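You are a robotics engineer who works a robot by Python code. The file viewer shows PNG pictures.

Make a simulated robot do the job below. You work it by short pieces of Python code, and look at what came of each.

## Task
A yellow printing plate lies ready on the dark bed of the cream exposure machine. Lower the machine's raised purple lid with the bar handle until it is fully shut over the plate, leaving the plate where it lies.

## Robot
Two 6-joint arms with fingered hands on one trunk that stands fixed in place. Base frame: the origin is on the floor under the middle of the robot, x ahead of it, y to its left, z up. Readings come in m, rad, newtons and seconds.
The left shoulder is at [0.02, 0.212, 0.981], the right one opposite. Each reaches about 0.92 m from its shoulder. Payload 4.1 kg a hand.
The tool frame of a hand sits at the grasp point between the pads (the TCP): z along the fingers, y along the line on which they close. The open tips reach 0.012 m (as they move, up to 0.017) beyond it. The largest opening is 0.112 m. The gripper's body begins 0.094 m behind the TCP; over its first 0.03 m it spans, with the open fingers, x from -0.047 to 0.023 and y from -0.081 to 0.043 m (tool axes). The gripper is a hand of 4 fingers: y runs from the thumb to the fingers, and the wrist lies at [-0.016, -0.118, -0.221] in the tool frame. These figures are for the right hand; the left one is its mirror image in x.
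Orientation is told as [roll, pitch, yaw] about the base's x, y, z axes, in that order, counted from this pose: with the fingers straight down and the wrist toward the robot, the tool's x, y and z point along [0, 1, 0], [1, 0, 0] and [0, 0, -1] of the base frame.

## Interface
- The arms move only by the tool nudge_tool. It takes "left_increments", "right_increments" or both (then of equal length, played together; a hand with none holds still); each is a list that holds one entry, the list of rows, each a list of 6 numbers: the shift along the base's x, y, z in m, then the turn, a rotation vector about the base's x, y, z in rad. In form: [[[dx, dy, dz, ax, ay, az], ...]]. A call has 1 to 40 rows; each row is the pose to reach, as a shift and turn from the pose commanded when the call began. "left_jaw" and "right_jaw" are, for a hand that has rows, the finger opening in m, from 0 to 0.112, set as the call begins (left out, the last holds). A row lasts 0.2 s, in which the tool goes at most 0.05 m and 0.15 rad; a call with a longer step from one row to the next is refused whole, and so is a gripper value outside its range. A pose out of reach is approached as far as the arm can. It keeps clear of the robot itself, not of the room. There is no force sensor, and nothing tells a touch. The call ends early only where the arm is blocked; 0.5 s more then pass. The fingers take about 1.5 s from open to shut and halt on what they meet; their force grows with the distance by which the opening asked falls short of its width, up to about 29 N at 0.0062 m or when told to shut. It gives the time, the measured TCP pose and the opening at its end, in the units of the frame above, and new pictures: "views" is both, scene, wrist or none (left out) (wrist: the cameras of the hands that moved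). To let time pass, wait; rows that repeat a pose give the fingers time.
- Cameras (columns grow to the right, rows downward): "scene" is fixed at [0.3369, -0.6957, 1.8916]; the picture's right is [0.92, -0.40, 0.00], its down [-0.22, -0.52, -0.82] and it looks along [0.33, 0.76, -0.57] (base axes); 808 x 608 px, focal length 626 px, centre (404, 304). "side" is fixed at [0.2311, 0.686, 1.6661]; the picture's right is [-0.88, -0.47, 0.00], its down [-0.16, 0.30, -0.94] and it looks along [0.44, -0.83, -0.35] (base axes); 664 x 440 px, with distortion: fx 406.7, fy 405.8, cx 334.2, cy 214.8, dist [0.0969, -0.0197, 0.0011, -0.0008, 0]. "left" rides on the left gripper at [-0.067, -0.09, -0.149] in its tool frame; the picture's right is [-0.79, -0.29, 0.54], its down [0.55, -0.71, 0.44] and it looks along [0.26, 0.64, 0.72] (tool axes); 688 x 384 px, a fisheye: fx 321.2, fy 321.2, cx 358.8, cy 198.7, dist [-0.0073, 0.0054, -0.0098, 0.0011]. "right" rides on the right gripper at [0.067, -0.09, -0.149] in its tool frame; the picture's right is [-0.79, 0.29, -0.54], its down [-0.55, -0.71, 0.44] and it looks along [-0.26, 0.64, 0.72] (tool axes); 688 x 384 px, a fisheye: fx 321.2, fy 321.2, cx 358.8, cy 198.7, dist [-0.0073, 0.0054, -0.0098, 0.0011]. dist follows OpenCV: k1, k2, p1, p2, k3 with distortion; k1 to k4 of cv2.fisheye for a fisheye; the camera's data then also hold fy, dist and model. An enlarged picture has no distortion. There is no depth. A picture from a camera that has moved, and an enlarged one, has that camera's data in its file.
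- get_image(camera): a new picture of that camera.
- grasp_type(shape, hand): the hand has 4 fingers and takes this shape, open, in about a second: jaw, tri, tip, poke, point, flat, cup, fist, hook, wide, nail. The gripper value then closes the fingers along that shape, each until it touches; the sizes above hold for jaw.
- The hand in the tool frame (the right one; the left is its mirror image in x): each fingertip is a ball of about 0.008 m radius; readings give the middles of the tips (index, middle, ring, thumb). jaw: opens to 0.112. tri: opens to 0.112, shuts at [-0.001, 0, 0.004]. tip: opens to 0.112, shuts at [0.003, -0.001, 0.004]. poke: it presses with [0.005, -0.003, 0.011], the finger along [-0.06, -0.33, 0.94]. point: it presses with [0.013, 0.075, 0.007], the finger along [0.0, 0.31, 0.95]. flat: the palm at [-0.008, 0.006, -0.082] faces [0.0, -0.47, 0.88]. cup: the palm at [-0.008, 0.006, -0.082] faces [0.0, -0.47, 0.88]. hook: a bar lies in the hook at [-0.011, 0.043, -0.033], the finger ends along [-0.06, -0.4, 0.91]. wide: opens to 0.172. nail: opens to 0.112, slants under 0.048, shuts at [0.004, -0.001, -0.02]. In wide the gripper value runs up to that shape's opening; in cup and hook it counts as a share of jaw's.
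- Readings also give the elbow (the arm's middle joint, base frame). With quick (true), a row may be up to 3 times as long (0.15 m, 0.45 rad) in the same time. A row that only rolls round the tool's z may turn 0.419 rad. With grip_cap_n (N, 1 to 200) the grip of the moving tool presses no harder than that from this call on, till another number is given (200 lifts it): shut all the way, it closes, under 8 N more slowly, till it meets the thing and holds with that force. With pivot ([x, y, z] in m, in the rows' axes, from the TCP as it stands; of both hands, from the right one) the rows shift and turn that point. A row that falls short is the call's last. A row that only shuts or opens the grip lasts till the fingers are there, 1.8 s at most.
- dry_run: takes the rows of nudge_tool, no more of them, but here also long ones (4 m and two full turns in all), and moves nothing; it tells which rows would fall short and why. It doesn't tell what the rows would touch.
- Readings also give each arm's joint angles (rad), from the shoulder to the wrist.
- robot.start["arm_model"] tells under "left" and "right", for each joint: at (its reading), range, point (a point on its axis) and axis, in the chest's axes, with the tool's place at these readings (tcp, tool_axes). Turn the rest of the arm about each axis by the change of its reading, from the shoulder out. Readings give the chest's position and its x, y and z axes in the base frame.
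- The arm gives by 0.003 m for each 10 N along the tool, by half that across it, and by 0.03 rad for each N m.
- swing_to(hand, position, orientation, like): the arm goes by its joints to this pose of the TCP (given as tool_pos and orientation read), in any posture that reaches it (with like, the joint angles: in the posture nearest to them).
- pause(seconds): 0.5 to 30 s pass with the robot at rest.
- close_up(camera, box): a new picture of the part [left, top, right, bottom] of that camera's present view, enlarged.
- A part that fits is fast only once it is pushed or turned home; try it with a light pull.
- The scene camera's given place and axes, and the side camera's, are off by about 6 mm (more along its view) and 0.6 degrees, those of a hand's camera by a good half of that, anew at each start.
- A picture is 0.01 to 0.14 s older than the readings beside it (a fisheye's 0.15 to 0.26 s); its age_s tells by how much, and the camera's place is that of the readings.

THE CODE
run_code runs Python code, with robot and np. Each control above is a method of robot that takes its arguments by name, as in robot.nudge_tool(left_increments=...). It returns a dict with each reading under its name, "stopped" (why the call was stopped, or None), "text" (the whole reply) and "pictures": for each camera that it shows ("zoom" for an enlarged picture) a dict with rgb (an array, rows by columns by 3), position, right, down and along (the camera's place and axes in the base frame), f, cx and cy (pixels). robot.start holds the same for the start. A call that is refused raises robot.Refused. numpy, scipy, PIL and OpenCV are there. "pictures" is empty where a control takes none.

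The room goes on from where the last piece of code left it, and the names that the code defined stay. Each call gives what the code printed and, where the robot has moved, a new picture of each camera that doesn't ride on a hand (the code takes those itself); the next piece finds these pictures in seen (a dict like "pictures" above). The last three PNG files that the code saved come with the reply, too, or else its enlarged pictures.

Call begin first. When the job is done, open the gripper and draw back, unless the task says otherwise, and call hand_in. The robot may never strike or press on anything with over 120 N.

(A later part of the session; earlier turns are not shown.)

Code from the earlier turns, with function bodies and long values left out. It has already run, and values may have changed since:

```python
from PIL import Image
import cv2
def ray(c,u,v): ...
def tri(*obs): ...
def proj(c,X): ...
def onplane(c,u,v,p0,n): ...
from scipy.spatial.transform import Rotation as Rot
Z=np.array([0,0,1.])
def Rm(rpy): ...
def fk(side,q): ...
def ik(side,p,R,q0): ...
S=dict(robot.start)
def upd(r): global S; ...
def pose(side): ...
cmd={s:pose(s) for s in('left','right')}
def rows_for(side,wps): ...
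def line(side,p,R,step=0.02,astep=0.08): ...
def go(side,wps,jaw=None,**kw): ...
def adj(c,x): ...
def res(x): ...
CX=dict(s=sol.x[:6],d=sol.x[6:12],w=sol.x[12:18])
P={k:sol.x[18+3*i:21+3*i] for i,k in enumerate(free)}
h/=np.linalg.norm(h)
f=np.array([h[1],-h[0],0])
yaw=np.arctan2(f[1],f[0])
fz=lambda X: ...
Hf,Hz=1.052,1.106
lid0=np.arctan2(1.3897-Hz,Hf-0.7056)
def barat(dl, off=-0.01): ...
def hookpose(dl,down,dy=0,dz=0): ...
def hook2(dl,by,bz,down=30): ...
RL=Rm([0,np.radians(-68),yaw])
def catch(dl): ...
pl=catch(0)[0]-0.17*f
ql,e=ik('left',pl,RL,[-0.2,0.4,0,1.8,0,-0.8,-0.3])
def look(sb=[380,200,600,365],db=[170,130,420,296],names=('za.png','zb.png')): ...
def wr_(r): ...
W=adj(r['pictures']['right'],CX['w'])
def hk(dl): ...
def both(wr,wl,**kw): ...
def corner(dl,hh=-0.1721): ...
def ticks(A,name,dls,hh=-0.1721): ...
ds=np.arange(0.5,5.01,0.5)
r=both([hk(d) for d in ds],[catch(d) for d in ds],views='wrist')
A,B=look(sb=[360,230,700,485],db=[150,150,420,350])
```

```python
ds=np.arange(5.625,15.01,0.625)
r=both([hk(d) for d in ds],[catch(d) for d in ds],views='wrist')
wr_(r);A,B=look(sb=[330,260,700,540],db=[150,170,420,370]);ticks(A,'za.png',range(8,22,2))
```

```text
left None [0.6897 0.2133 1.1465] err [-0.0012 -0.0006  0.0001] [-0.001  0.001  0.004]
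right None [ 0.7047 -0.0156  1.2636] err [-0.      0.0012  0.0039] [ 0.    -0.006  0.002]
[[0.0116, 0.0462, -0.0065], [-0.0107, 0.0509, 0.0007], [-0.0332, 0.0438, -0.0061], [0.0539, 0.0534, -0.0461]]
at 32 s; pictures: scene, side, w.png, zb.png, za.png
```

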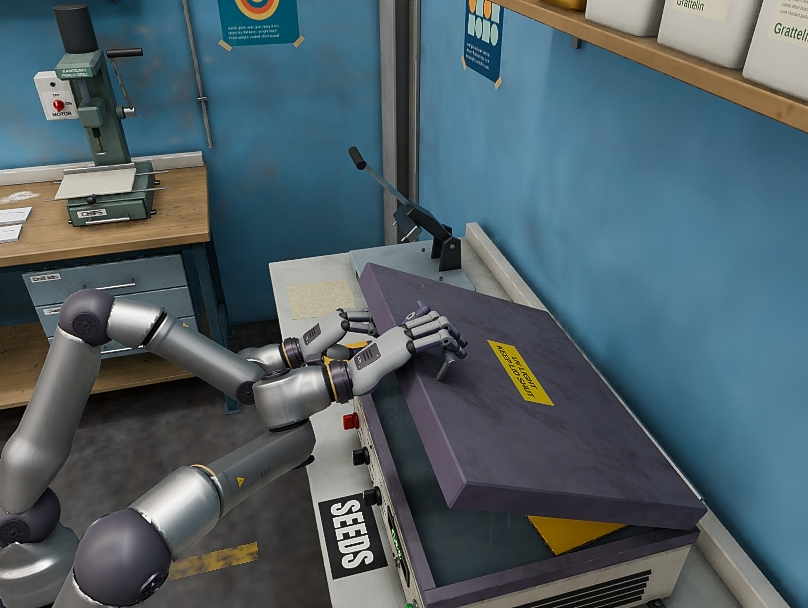

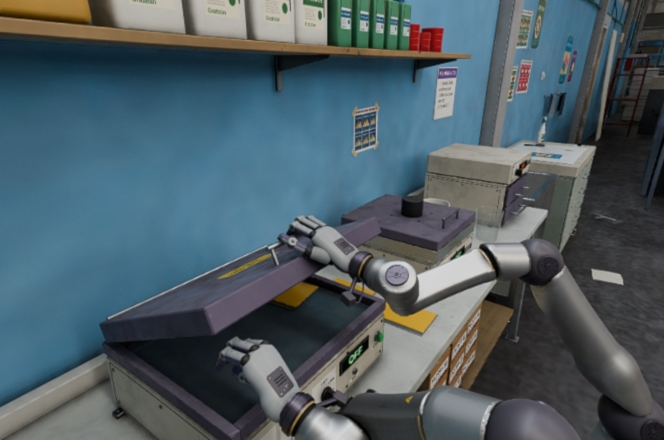

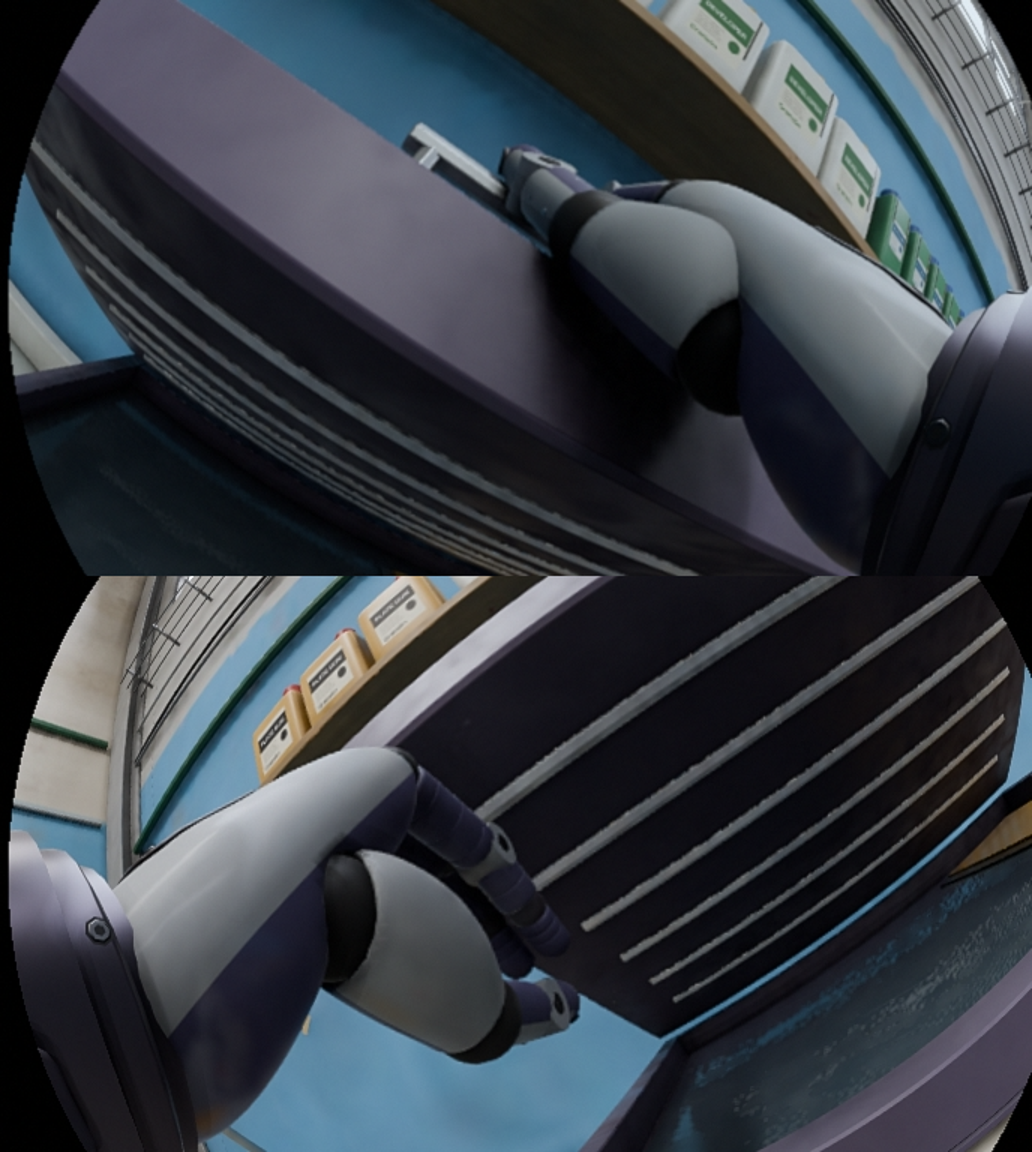

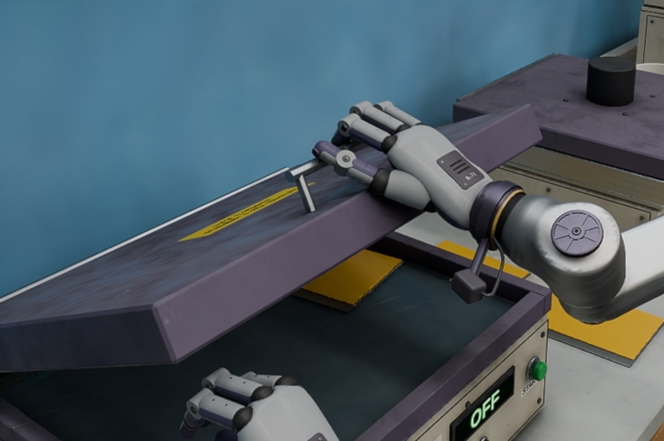

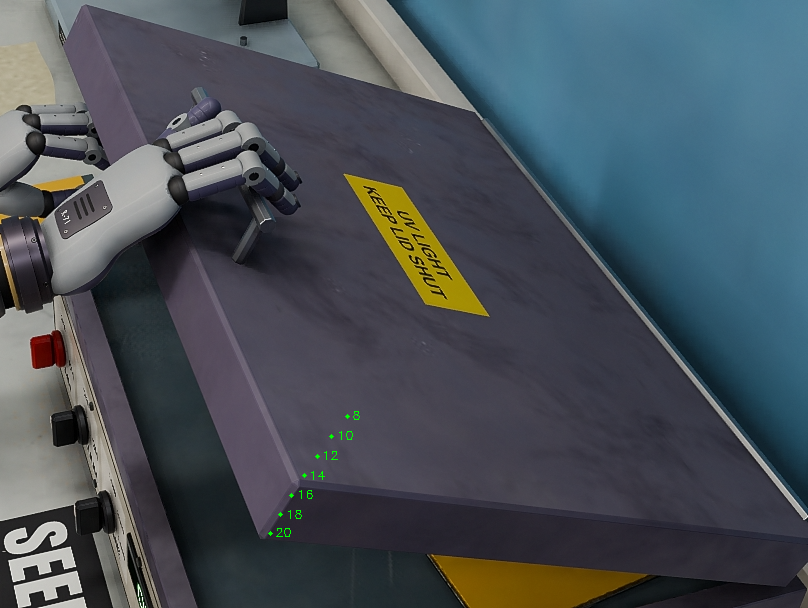

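```python
go('right',line('right',*hook2(15,0.012,-0.022),step=0.006))
go('right',line('right',*hook2(15,-0.03,0.07),step=0.015))
r=upd(robot.grasp_type(shape='jaw',hand='right'))
r=go('right',[cmd['right']],jaw=0.04,views='wrist');print(S['right_fingertips'])
wr_(r);A,B=look(sb=[330,260,700,540],db=[150,170,420,370]);ticks(A,'za.png',range(8,22,2))
def pinch(dl,down,dy=0,dz=0):
    R=Rm([0,np.radians(down-90),yaw]);return barat(dl,-0.012)-R@np.array([-0.005,dy,0.002+dz]),R
for dl,dn in((15,50),(15,55),(15,60),(28,45),(40,35),(40,45)):
    print(dl,dn,[(lambda q,e:(q.round(2),round(e,4)))(*ik('right',*pinch(dl,dn,0,dz),S['right_joint angles'])) for dz in(0.05,0)])
```

```text
stopped None pos [ 0.7083 -0.0167  1.2922] err [ 0.0014  0.0005 -0.0003] rot err [-0.002 -0.002 -0.004] open 0.0399 q [-0.541, 0.625, 0.0, 1.422, -2.293, 0.888, 2.047]
stopped None pos [ 0.653  -0.0093  1.3758] err [ 0.0042 -0.0005  0.0009] rot err [-0.002 -0.002 -0.002] open 0.0399 q [-0.681, 0.529, 0.0, 1.36, -2.073, 0.904, 1.785]
stopped None pos [ 0.6534 -0.0092  1.3756] err [ 0.0046 -0.0004  0.0007] rot err [-0.002 -0.002 -0.002] open 0.0385 q [-0.681, 0.531, 0.0, 1.36, -2.075, 0.904, 1.785]
[[0.0093, 0.027, 0.0057], [-0.011, 0.0283, 0.0039], [-0.0314, 0.0281, 0.0017], [0.0003, -0.0281, 0.0022]]
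15 50 [(array([-0.76,  0.74,  0.  ,  0.79, -1.34,  0.99,  1.05]), np.float64(0.0)), (array([-0.69,  0.74,  0.  ,  0.9 , -1.42,  0.9 ,  1.18]), np.float64(0.0))]
15 55 [(array([-0.77,  0.88,  0.  ,  0.43, -1.16,  1.11,  0.79]), np.float64(0.0105)), (array([-0.72,  0.93,  0.  ,  0.43, -1.15,  1.05,  0.81]), np.float64(0.0017))]
15 60 [(array([-0.77,  0.86,  0.  ,  0.42, -1.1 ,  1.14,  0.75]), np.float64(0.029)), (array([-0.72,  0.92,  0.  ,  0.42, -1.09,  1.09,  0.77]), np.float64(0.0172))]
28 45 [(array([-0.72,  0.48,  0.  ,  1.61, -1.87,  0.95,  1.81]), np.float64(0.0)), (array([-0.64,  0.55,  0.  ,  1.6 , -1.97,  0.91,  1.91]), np.float64(0.0))]
40 35 [(array([-0.64,  0.51,  0.  ,  2.01, -2.32,  1.21,  2.35]), np.float64(0.0)), (array([-0.55,  0.6 ,  0.  ,  1.94, -2.41,  1.18,  2.4 ]), np.float64(0.0))]
40 45 [(array([-0.67,  0.48,  0.  ,  1.89, -2.08,  1.03,  2.14]), np.float64(0.0)), (array([-0.59,  0.56,  0.  ,  1.86, -2.18,  1.01,  2.22]), np.float64(0.0))]
at 38 s; pictures: scene, side, w.png, zb.png, za.png
```

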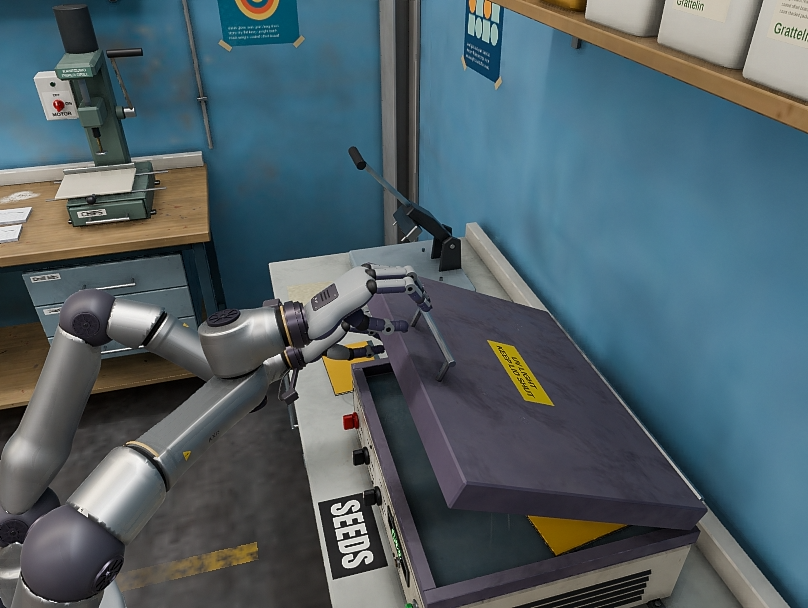

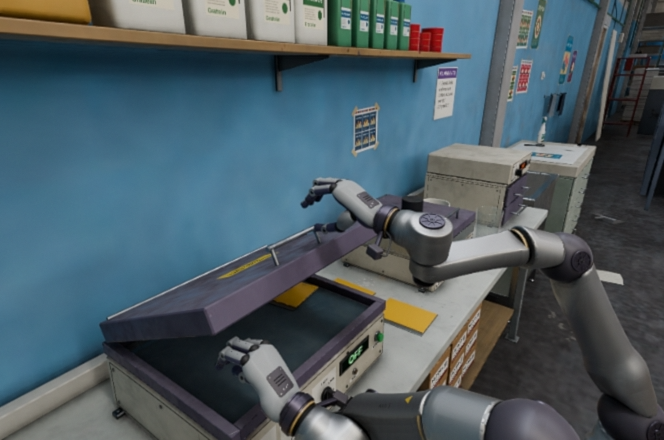

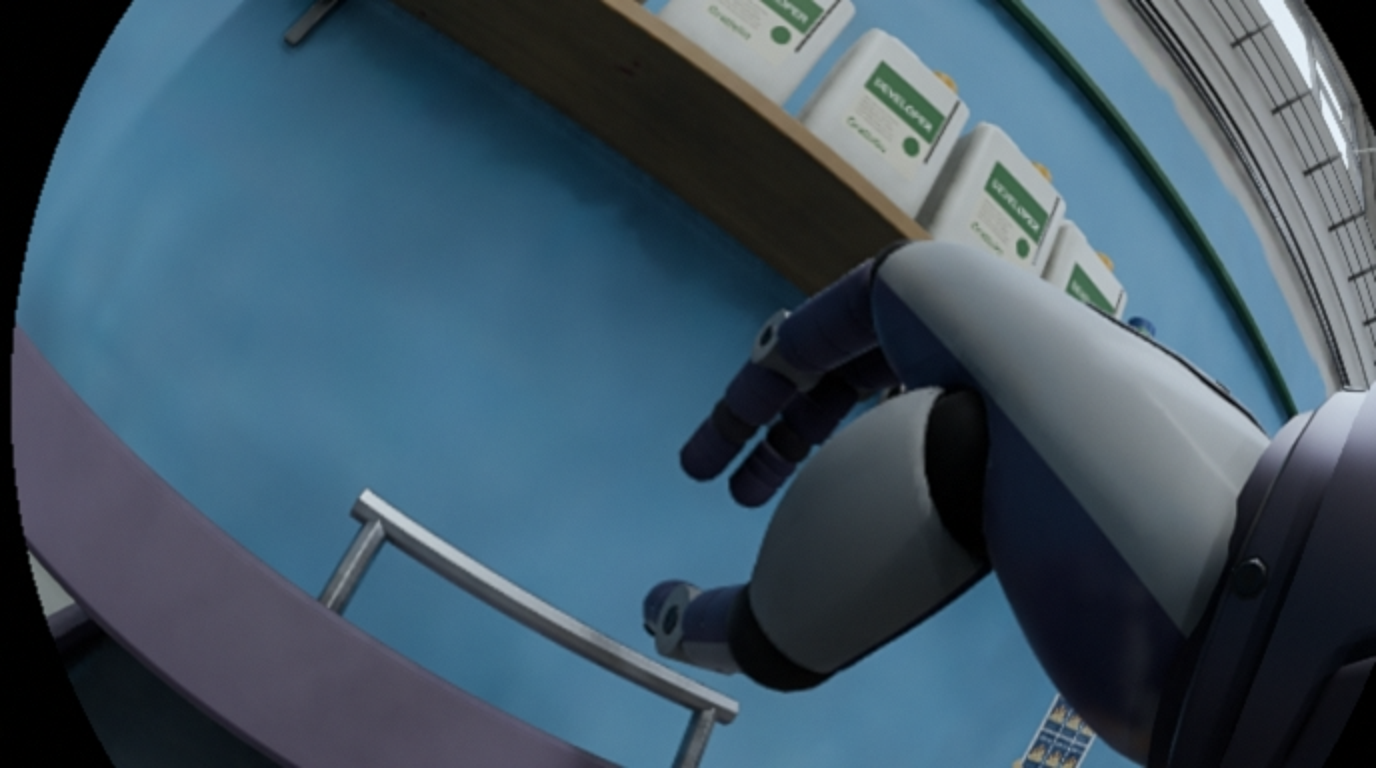

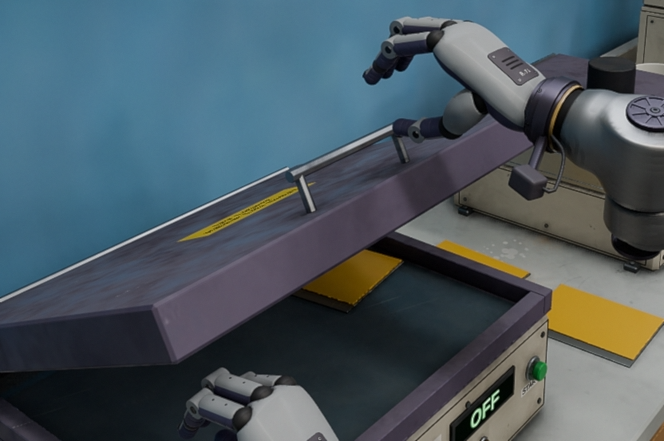

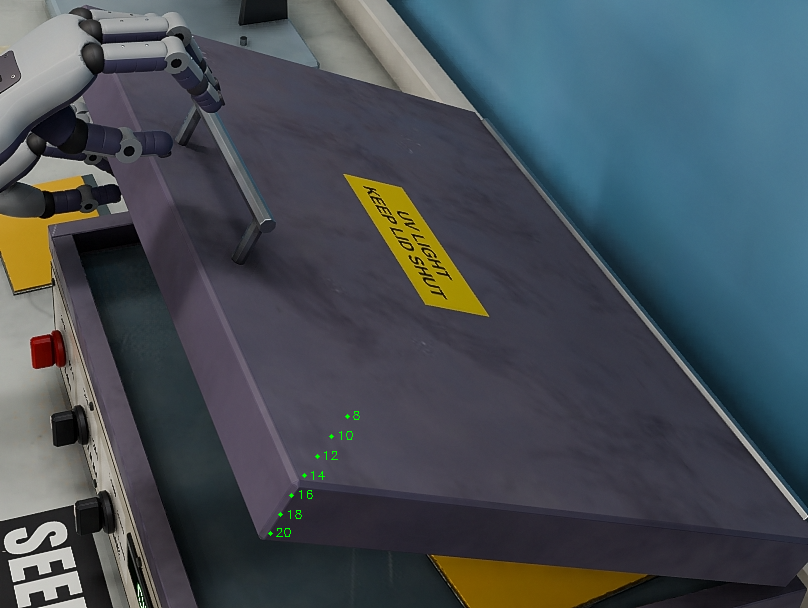

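```python
W=adj(r['pictures']['right'],CX['w'])
bl=tri((W,360/2,503/2),(B,293,175));br=tri((W,735/2,712/2),(A,268,226));print(bl,br,fz(bl[0]),fz(br[0]),fz(barat(14.8,0)))
print(robot.dry_run(right_increments=[[[0,0,0,0,0,0]]])['text'],[(cmd['right'][0]+cmd['right'][1]@np.array(t)).round(4) for t in S['right_fingertips']])
r=go('right',line('right',*pinch(14.8,49,-0.002,0.045),step=0.01,astep=0.05),jaw=0.033,views='wrist')
wr_(r);A,B=look(sb=[360,270,520,390],db=[240,190,380,283])
W=adj(r['pictures']['right'],CX['w'])
```

```text
(array([0.7083, 0.0791, 1.319 ]), [0.0011, 0.0011]) (array([ 0.6869, -0.0811,  1.3171]), [0.0011, 0.0011]) [0.6898 0.179  1.319 ] [0.6915 0.0174 1.3171] [0.6898 0.0976 1.3152]
every row is in reach
right fingertips at the last pose, as now bent (base frame): [[0.669, -0.002, 1.396], [0.666, -0.022, 1.397], [0.66, -0.041, 1.399], [0.639, -0.007, 1.349]] [array([ 0.6684, -0.0022,  1.3954]), array([ 0.6646, -0.0222,  1.3975]), array([ 0.6597, -0.0421,  1.3984]), array([ 0.6368, -0.0068,  1.3495])]
stopped None pos [ 0.6683 -0.0038  1.3512] err [ 0.0016  0.0005 -0.0008] rot err [-0.003 -0.002  0.005] open 0.0327 q [-0.749, 0.723, 0.0, 0.841, -1.386, 0.956, 1.103]
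at 40 s; pictures: scene, side, w.png, za.png, zb.png
```

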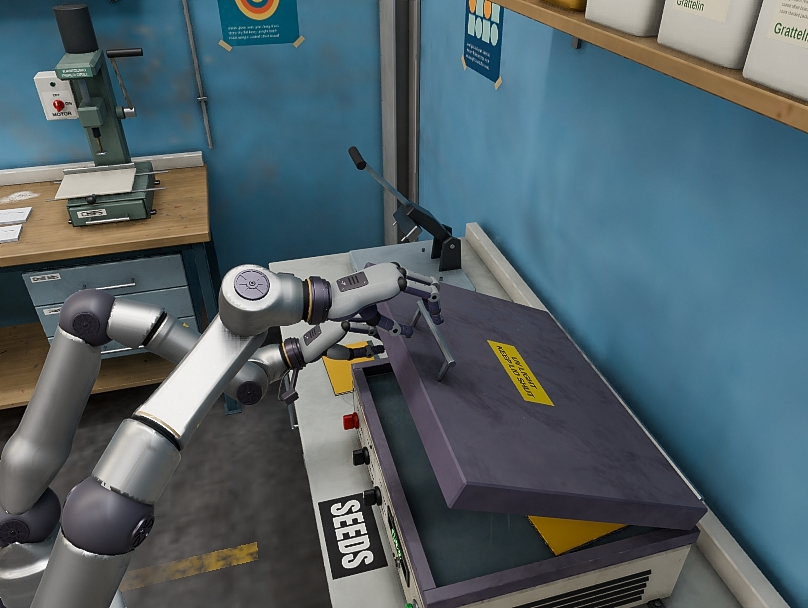

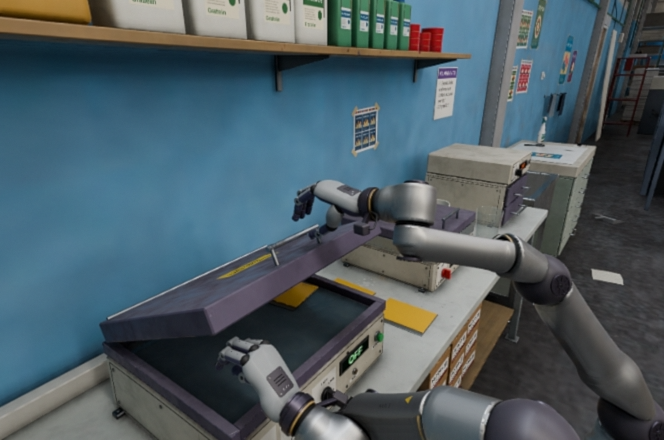

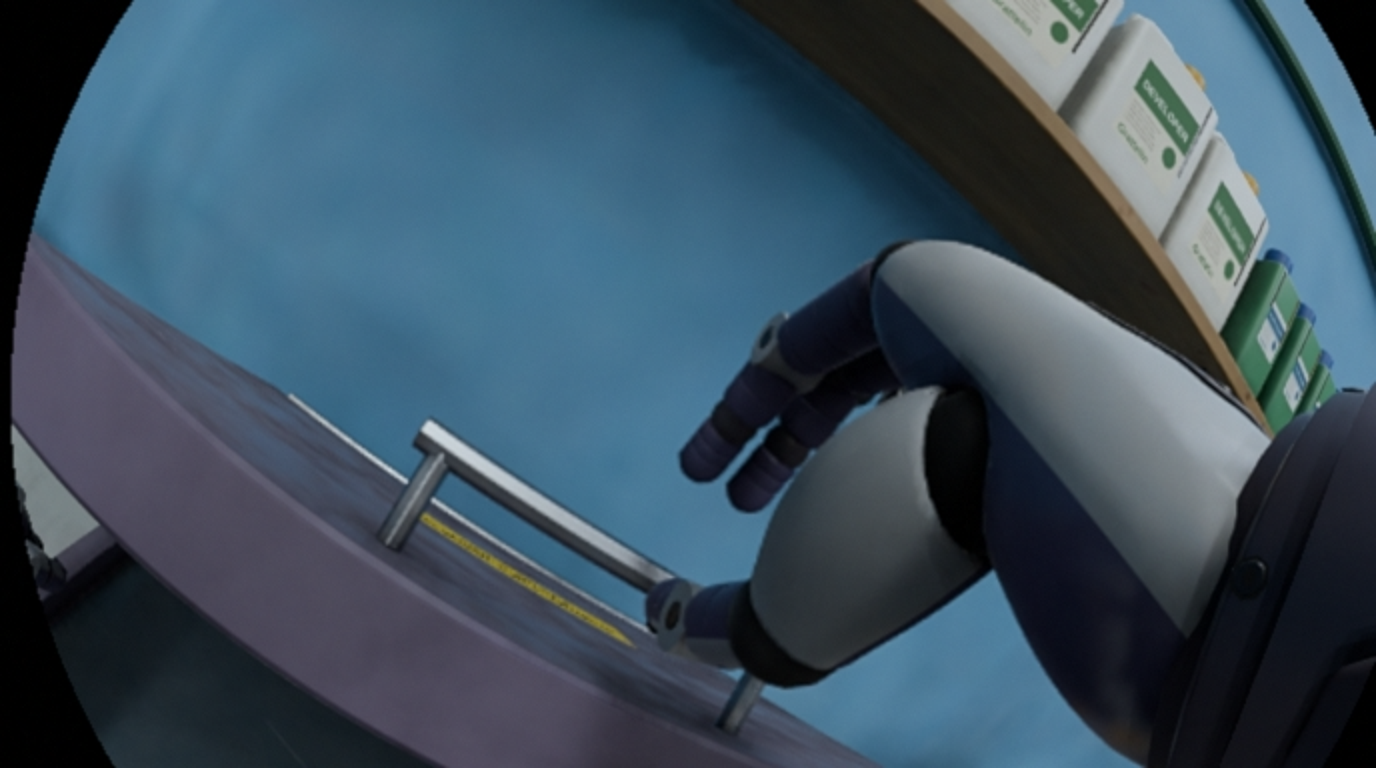

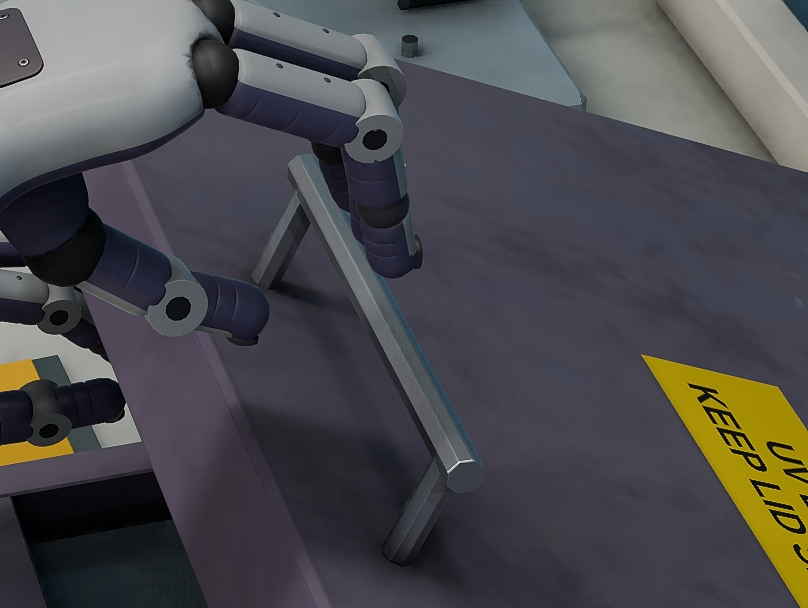

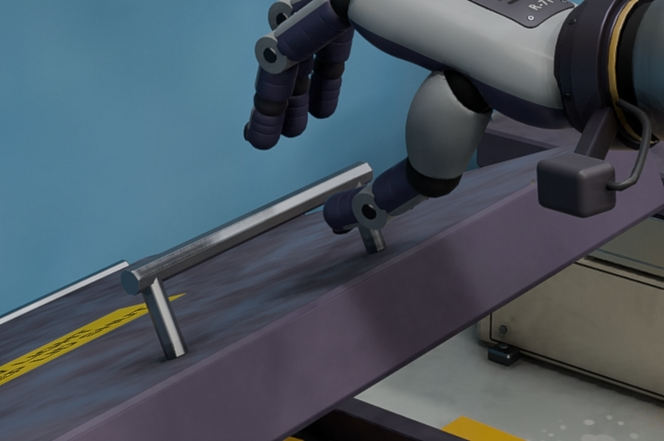

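```python
p,R=pose('right')
bl=tri((W,426/2,433/2),(B,132,282),(A,301,166));br=tri((B,368,173),(A,465,476));print(bl,br,fz(bl[0]),fz(br[0]),R.T@((bl[0]+br[0])/2-p))
go('right',line('right',*pinch(14.5,49,0,-0.003),step=0.006))
A,B=look(sb=[380,290,520,395],db=[240,190,380,283],names=('a0.png','b0.png'))
r=go('right',[cmd['right']]*2,jaw=0.0,grip_cap_n=18,views='wrist');print(S['right_fingertips'])
wr_(r);A2,B2=look(sb=[380,290,520,395],db=[240,190,380,283])
Image.fromarray(np.vstack([A['rgb'],A2['rgb']])).save('za.png');Image.fromarray(np.vstack([B['rgb'],B2['rgb']])).save('zb.png')
```

```text
(array([0.7094, 0.0793, 1.3172]), [0.0019, 0.0016, 0.0009]) (array([ 0.6863, -0.081 ,  1.3162]), [0.0002, 0.0002]) [0.6909 0.1794 1.3172] [0.6908 0.0174 1.3162] [ 0.00708019 -0.00094358  0.04495704]
stopped None pos [ 0.6987 -0.0087  1.317 ] err [0.0013 0.     0.0007] rot err [-0.004 -0.004  0.005] open 0.0327 q [-0.682, 0.738, 0.0, 0.923, -1.457, 0.876, 1.213]
stopped None pos [ 0.6998 -0.0083  1.314 ] err [ 0.0024  0.0004 -0.0023] rot err [-0.004 -0.003  0.007] open 0.0023 q [-0.681, 0.742, 0.0, 0.922, -1.456, 0.874, 1.213]
[[0.007, 0.0071, 0.0033], [-0.0113, 0.0064, 0.0039], [-0.0292, 0.0079, -0.0008], [-0.0003, -0.01, 0.0024]]
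at 44 s; pictures: scene, side, w.png, za.png, zb.png
```

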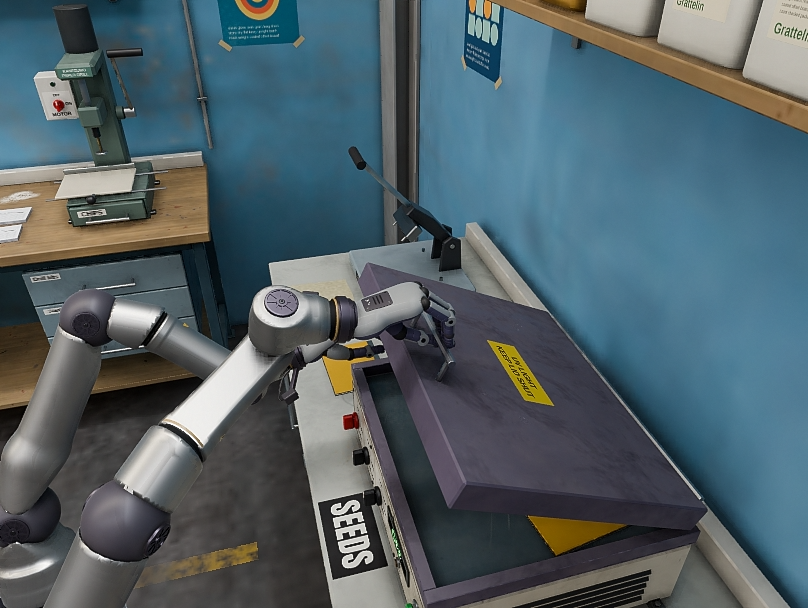

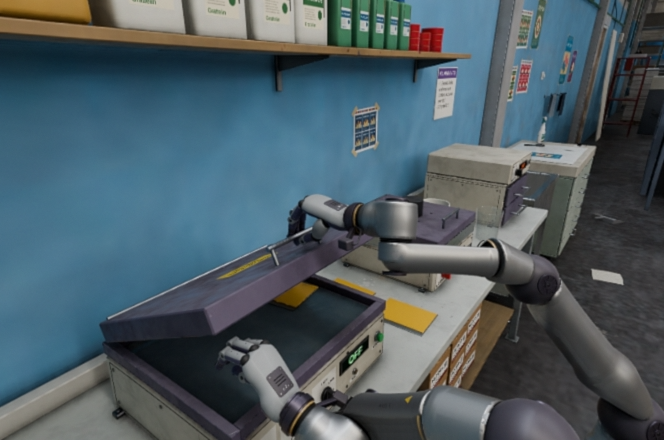

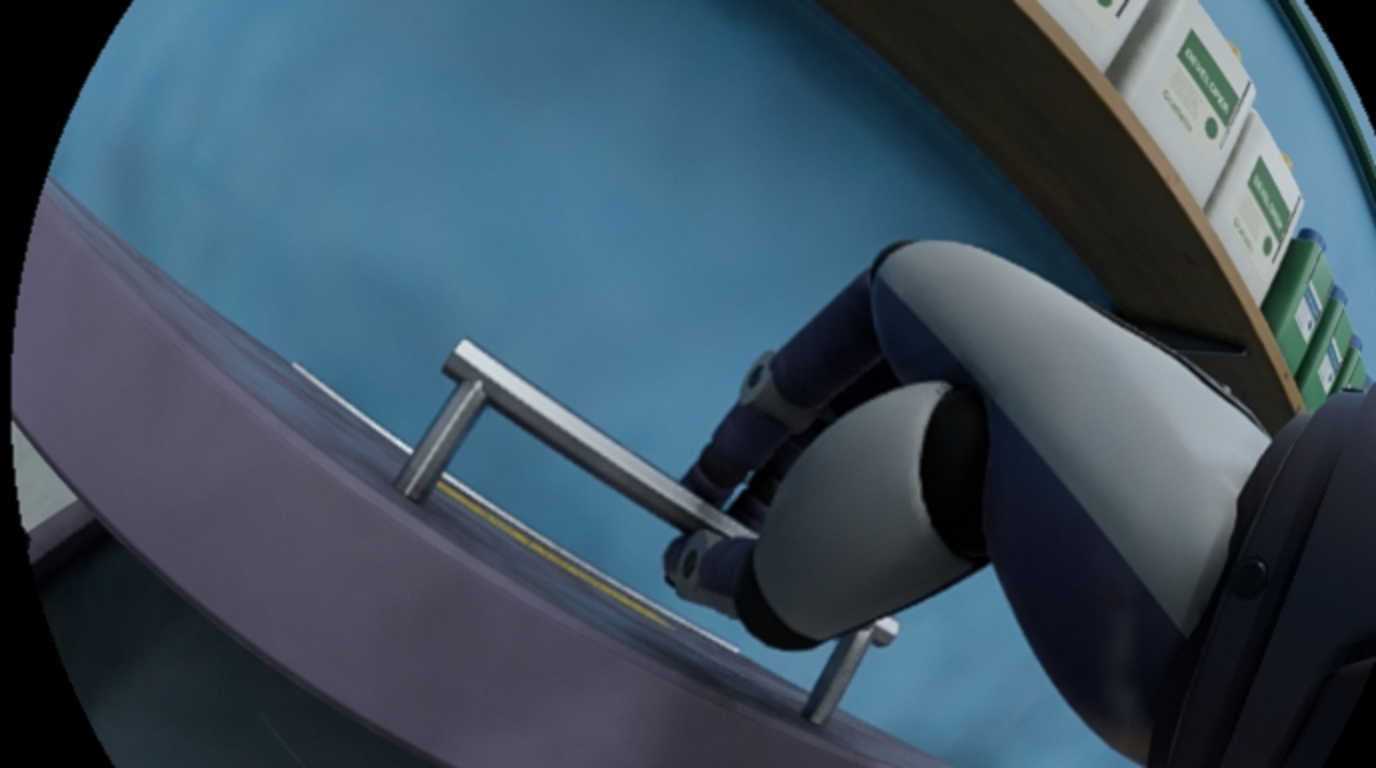

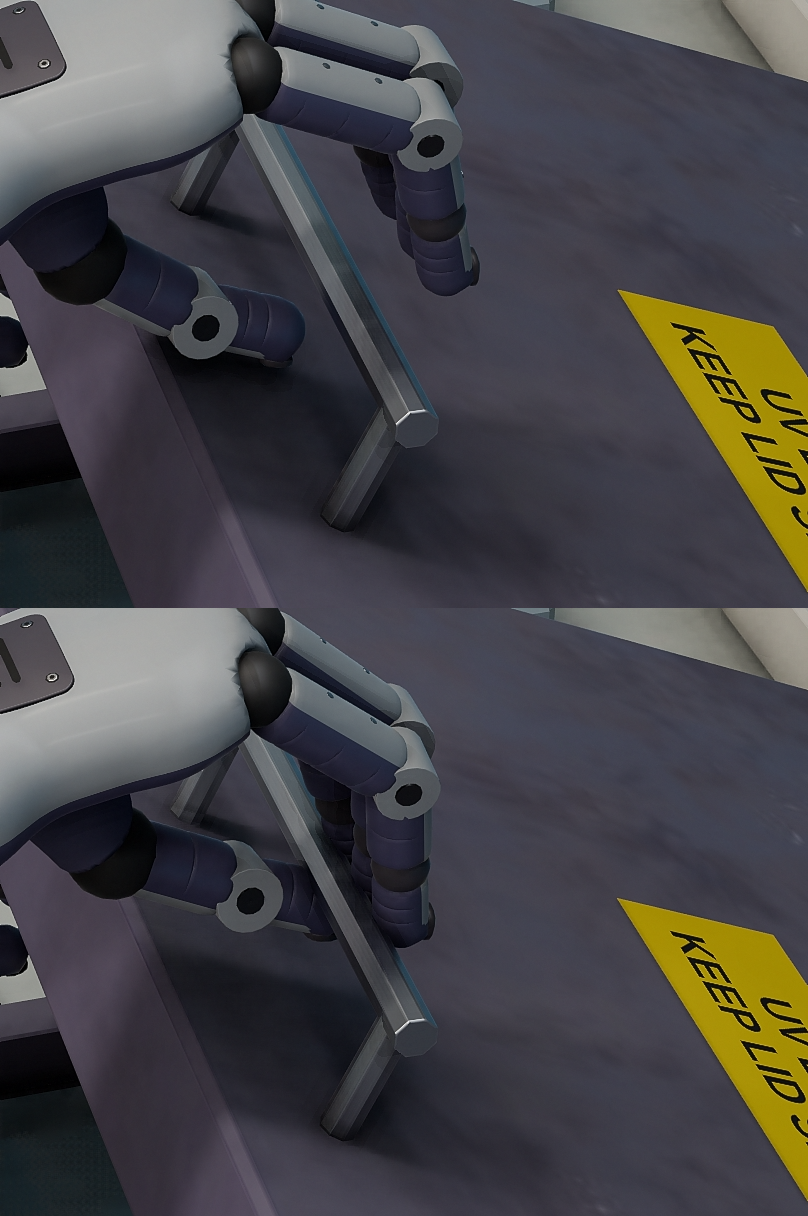

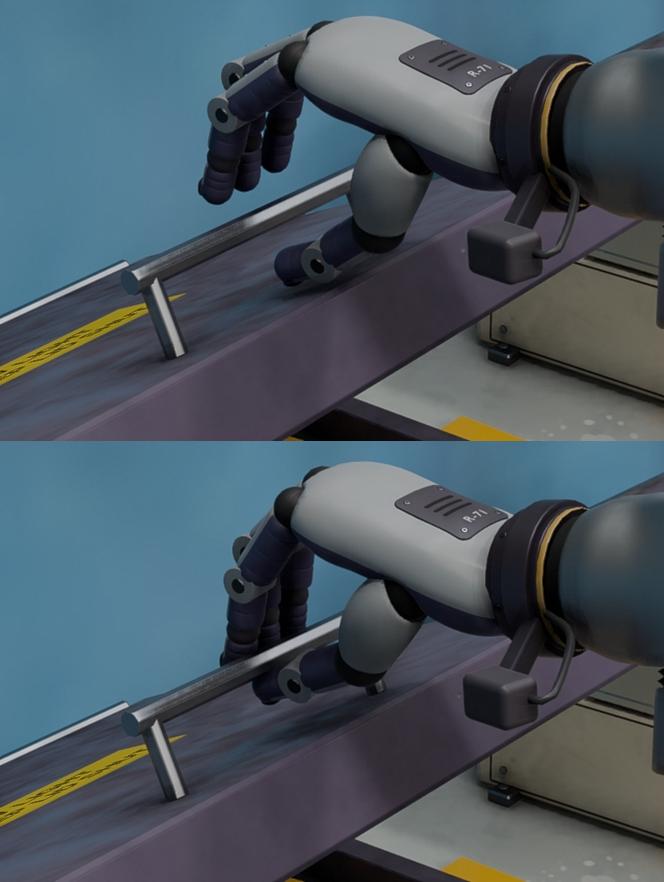

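```python
pL=f*0.47+h*0.34+Z*1.17
wl=line('left',pL,RL,step=0.02);print(robot.dry_run(left_increments=[rows_for('left',wl)])['text'])
def pk(dl): return pinch(dl,49-(dl-14.5),0,-0.005)
ds=np.linspace(14.5,34,27)[1:]
d=robot.dry_run(right_increments=[rows_for('right',[pk(x) for x in list(ds)+[37,41]])])['text'];print(d)
go('left',wl)
```

```text
every row is in reach
left fingertips at the last pose, as now bent (base frame): [[0.522, 0.261, 1.18], [0.524, 0.279, 1.181], [0.523, 0.299, 1.182], [0.511, 0.27, 1.156]]
every row is in reach
right fingertips at the last pose, as now bent (base frame): [[0.652, 0.006, 1.138], [0.649, -0.012, 1.137], [0.644, -0.03, 1.14], [0.643, 0.0, 1.123]]
stopped None pos [0.5149 0.2701 1.17  ] err [0.0013 0.0004 0.    ] rot err [0.    0.002 0.004] open 0.0098 q [-0.059, -0.023, 0.0, 2.459, -0.178, -1.073, -0.236]
at 46 s; pictures: scene, side
```

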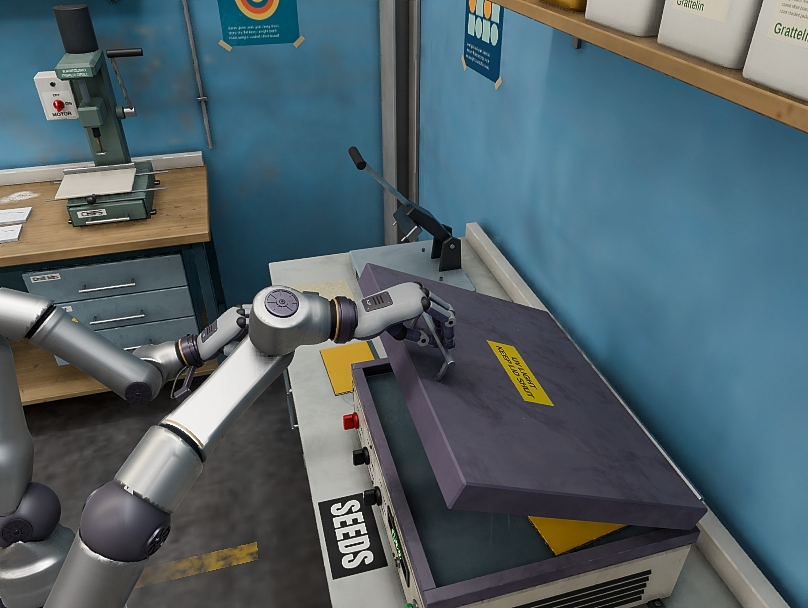

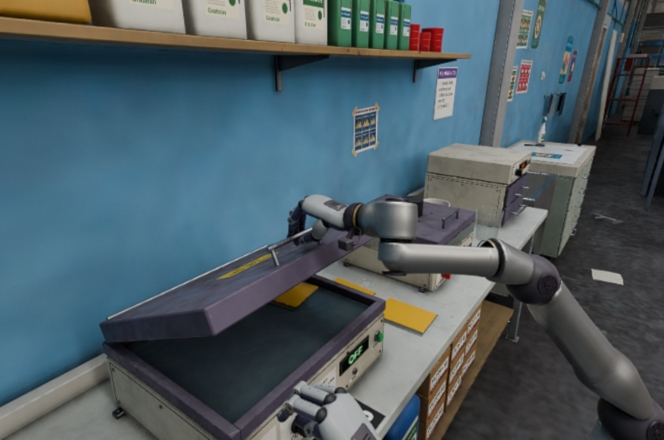

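```python
go('right',[pk(x) for x in ds[:13]]);print(S['right_fingertips'])
r=go('right',[pk(x) for x in ds[13:]],views='wrist');print(S['right_fingertips'])
r['pictures'].update(robot.get_image(camera='left')['pictures'])
wr_(r);A,B=look(sb=[340,370,700,608],db=[90,240,400,440]);ticks(A,'za.png',range(28,42,2))
```

```text
stopped None pos [ 0.6721 -0.0035  1.2513] err [0.0032 0.0011 0.0003] rot err [-0.002  0.001  0.002] open 0.0016 q [-0.611, 0.567, 0.0, 1.562, -2.091, 0.913, 1.965]
[[0.0077, 0.0072, 0.0045], [-0.0116, 0.0049, 0.0041], [-0.0292, 0.0079, -0.0008], [0.0004, -0.0077, 0.0022]]
stopped None pos [ 0.6529 -0.0013  1.1825] err [ 0.0028  0.0006 -0.0005] rot err [-0.001  0.     0.006] open 0.0014 q [-0.539, 0.595, 0.0, 1.861, -2.471, 1.187, 2.377]
[[0.0077, 0.0072, 0.0045], [-0.0116, 0.0049, 0.0041], [-0.0292, 0.0079, -0.0008], [0.0004, -0.0077, 0.0022]]
at 52 s; pictures: scene, side, w.png, zb.png, za.png
```

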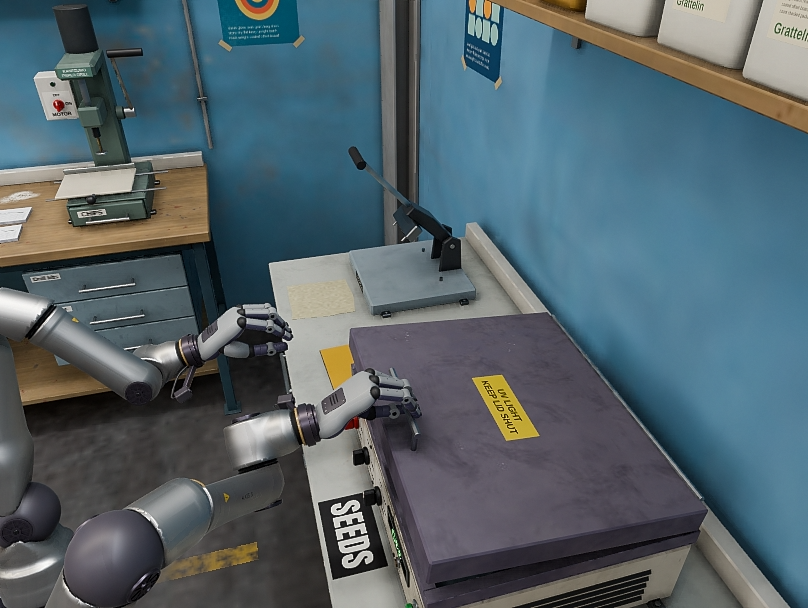

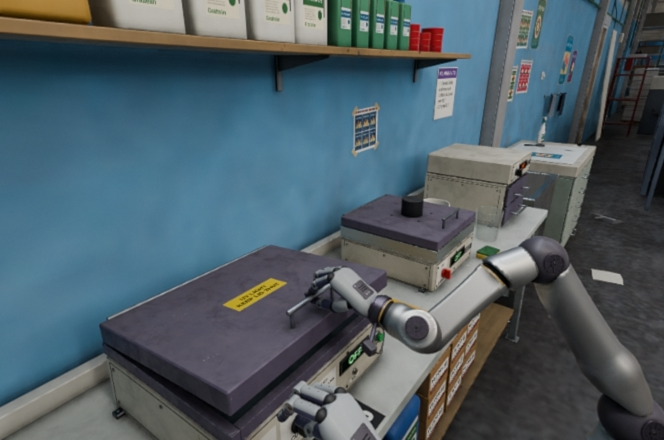

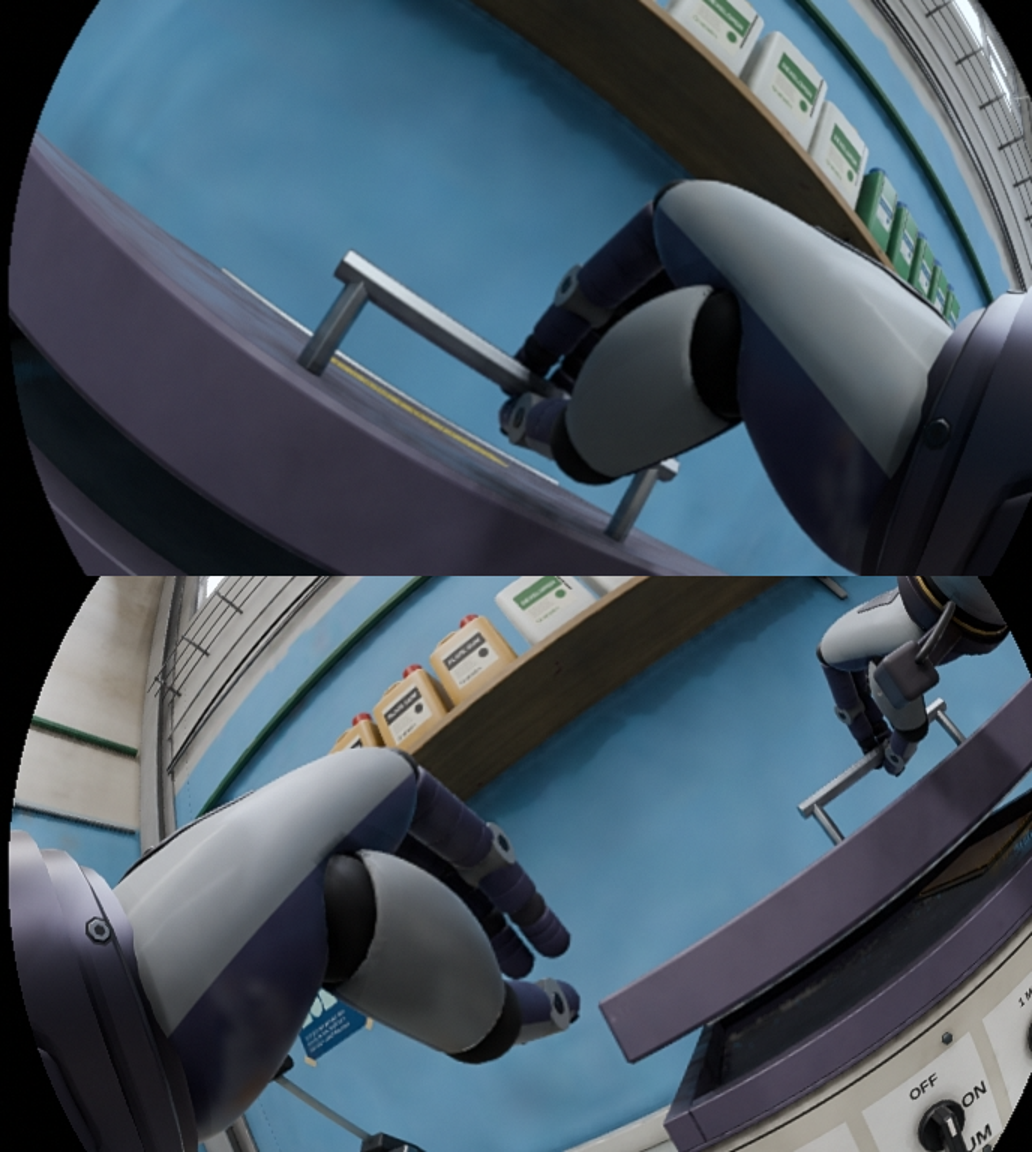

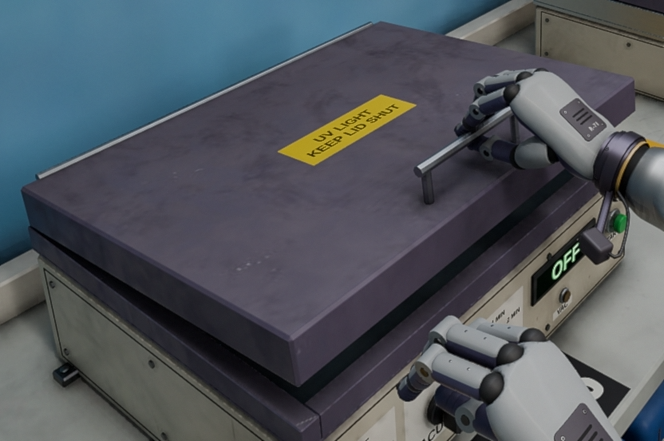

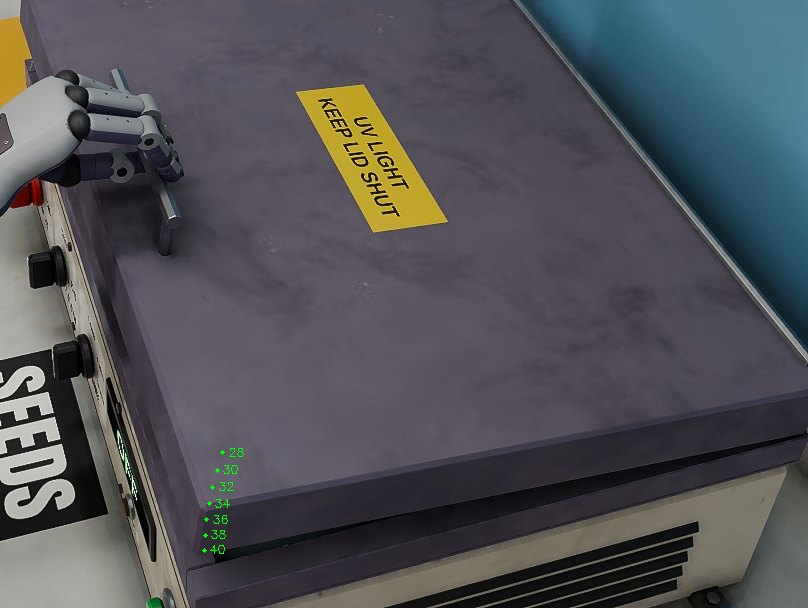

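```python
def seam(name='seam.png'):
    g=robot.get_image(camera='left')['pictures']['left']
    L=robot.close_up(camera='left',box=[380,220,620,384])['pictures']['zoom']
    Image.fromarray(L['rgb']).save(name);return L
r=go('right',[pk(x) for x in np.linspace(34,38.4,12)[1:]]);print(S['right_fingertips'])
L=seam();A,B=look(sb=[400,480,720,608],db=[90,310,290,440]);ticks(A,'za.png',range(36,42,1))
```

```text
stopped None pos [ 0.649  -0.0017  1.1503] err [ 0.0035 -0.0004 -0.0011] rot err [-0.002 -0.002  0.003] open 0.0018 q [-0.503, 0.656, 0.0, 1.939, -2.585, 1.349, 2.496]
[[0.0064, 0.0061, 0.003], [-0.0116, 0.0049, 0.0041], [-0.0292, 0.0079, -0.0008], [0.0004, -0.0077, 0.0022]]
at 55 s; pictures: scene, side, seam.png, zb.png, za.png
```

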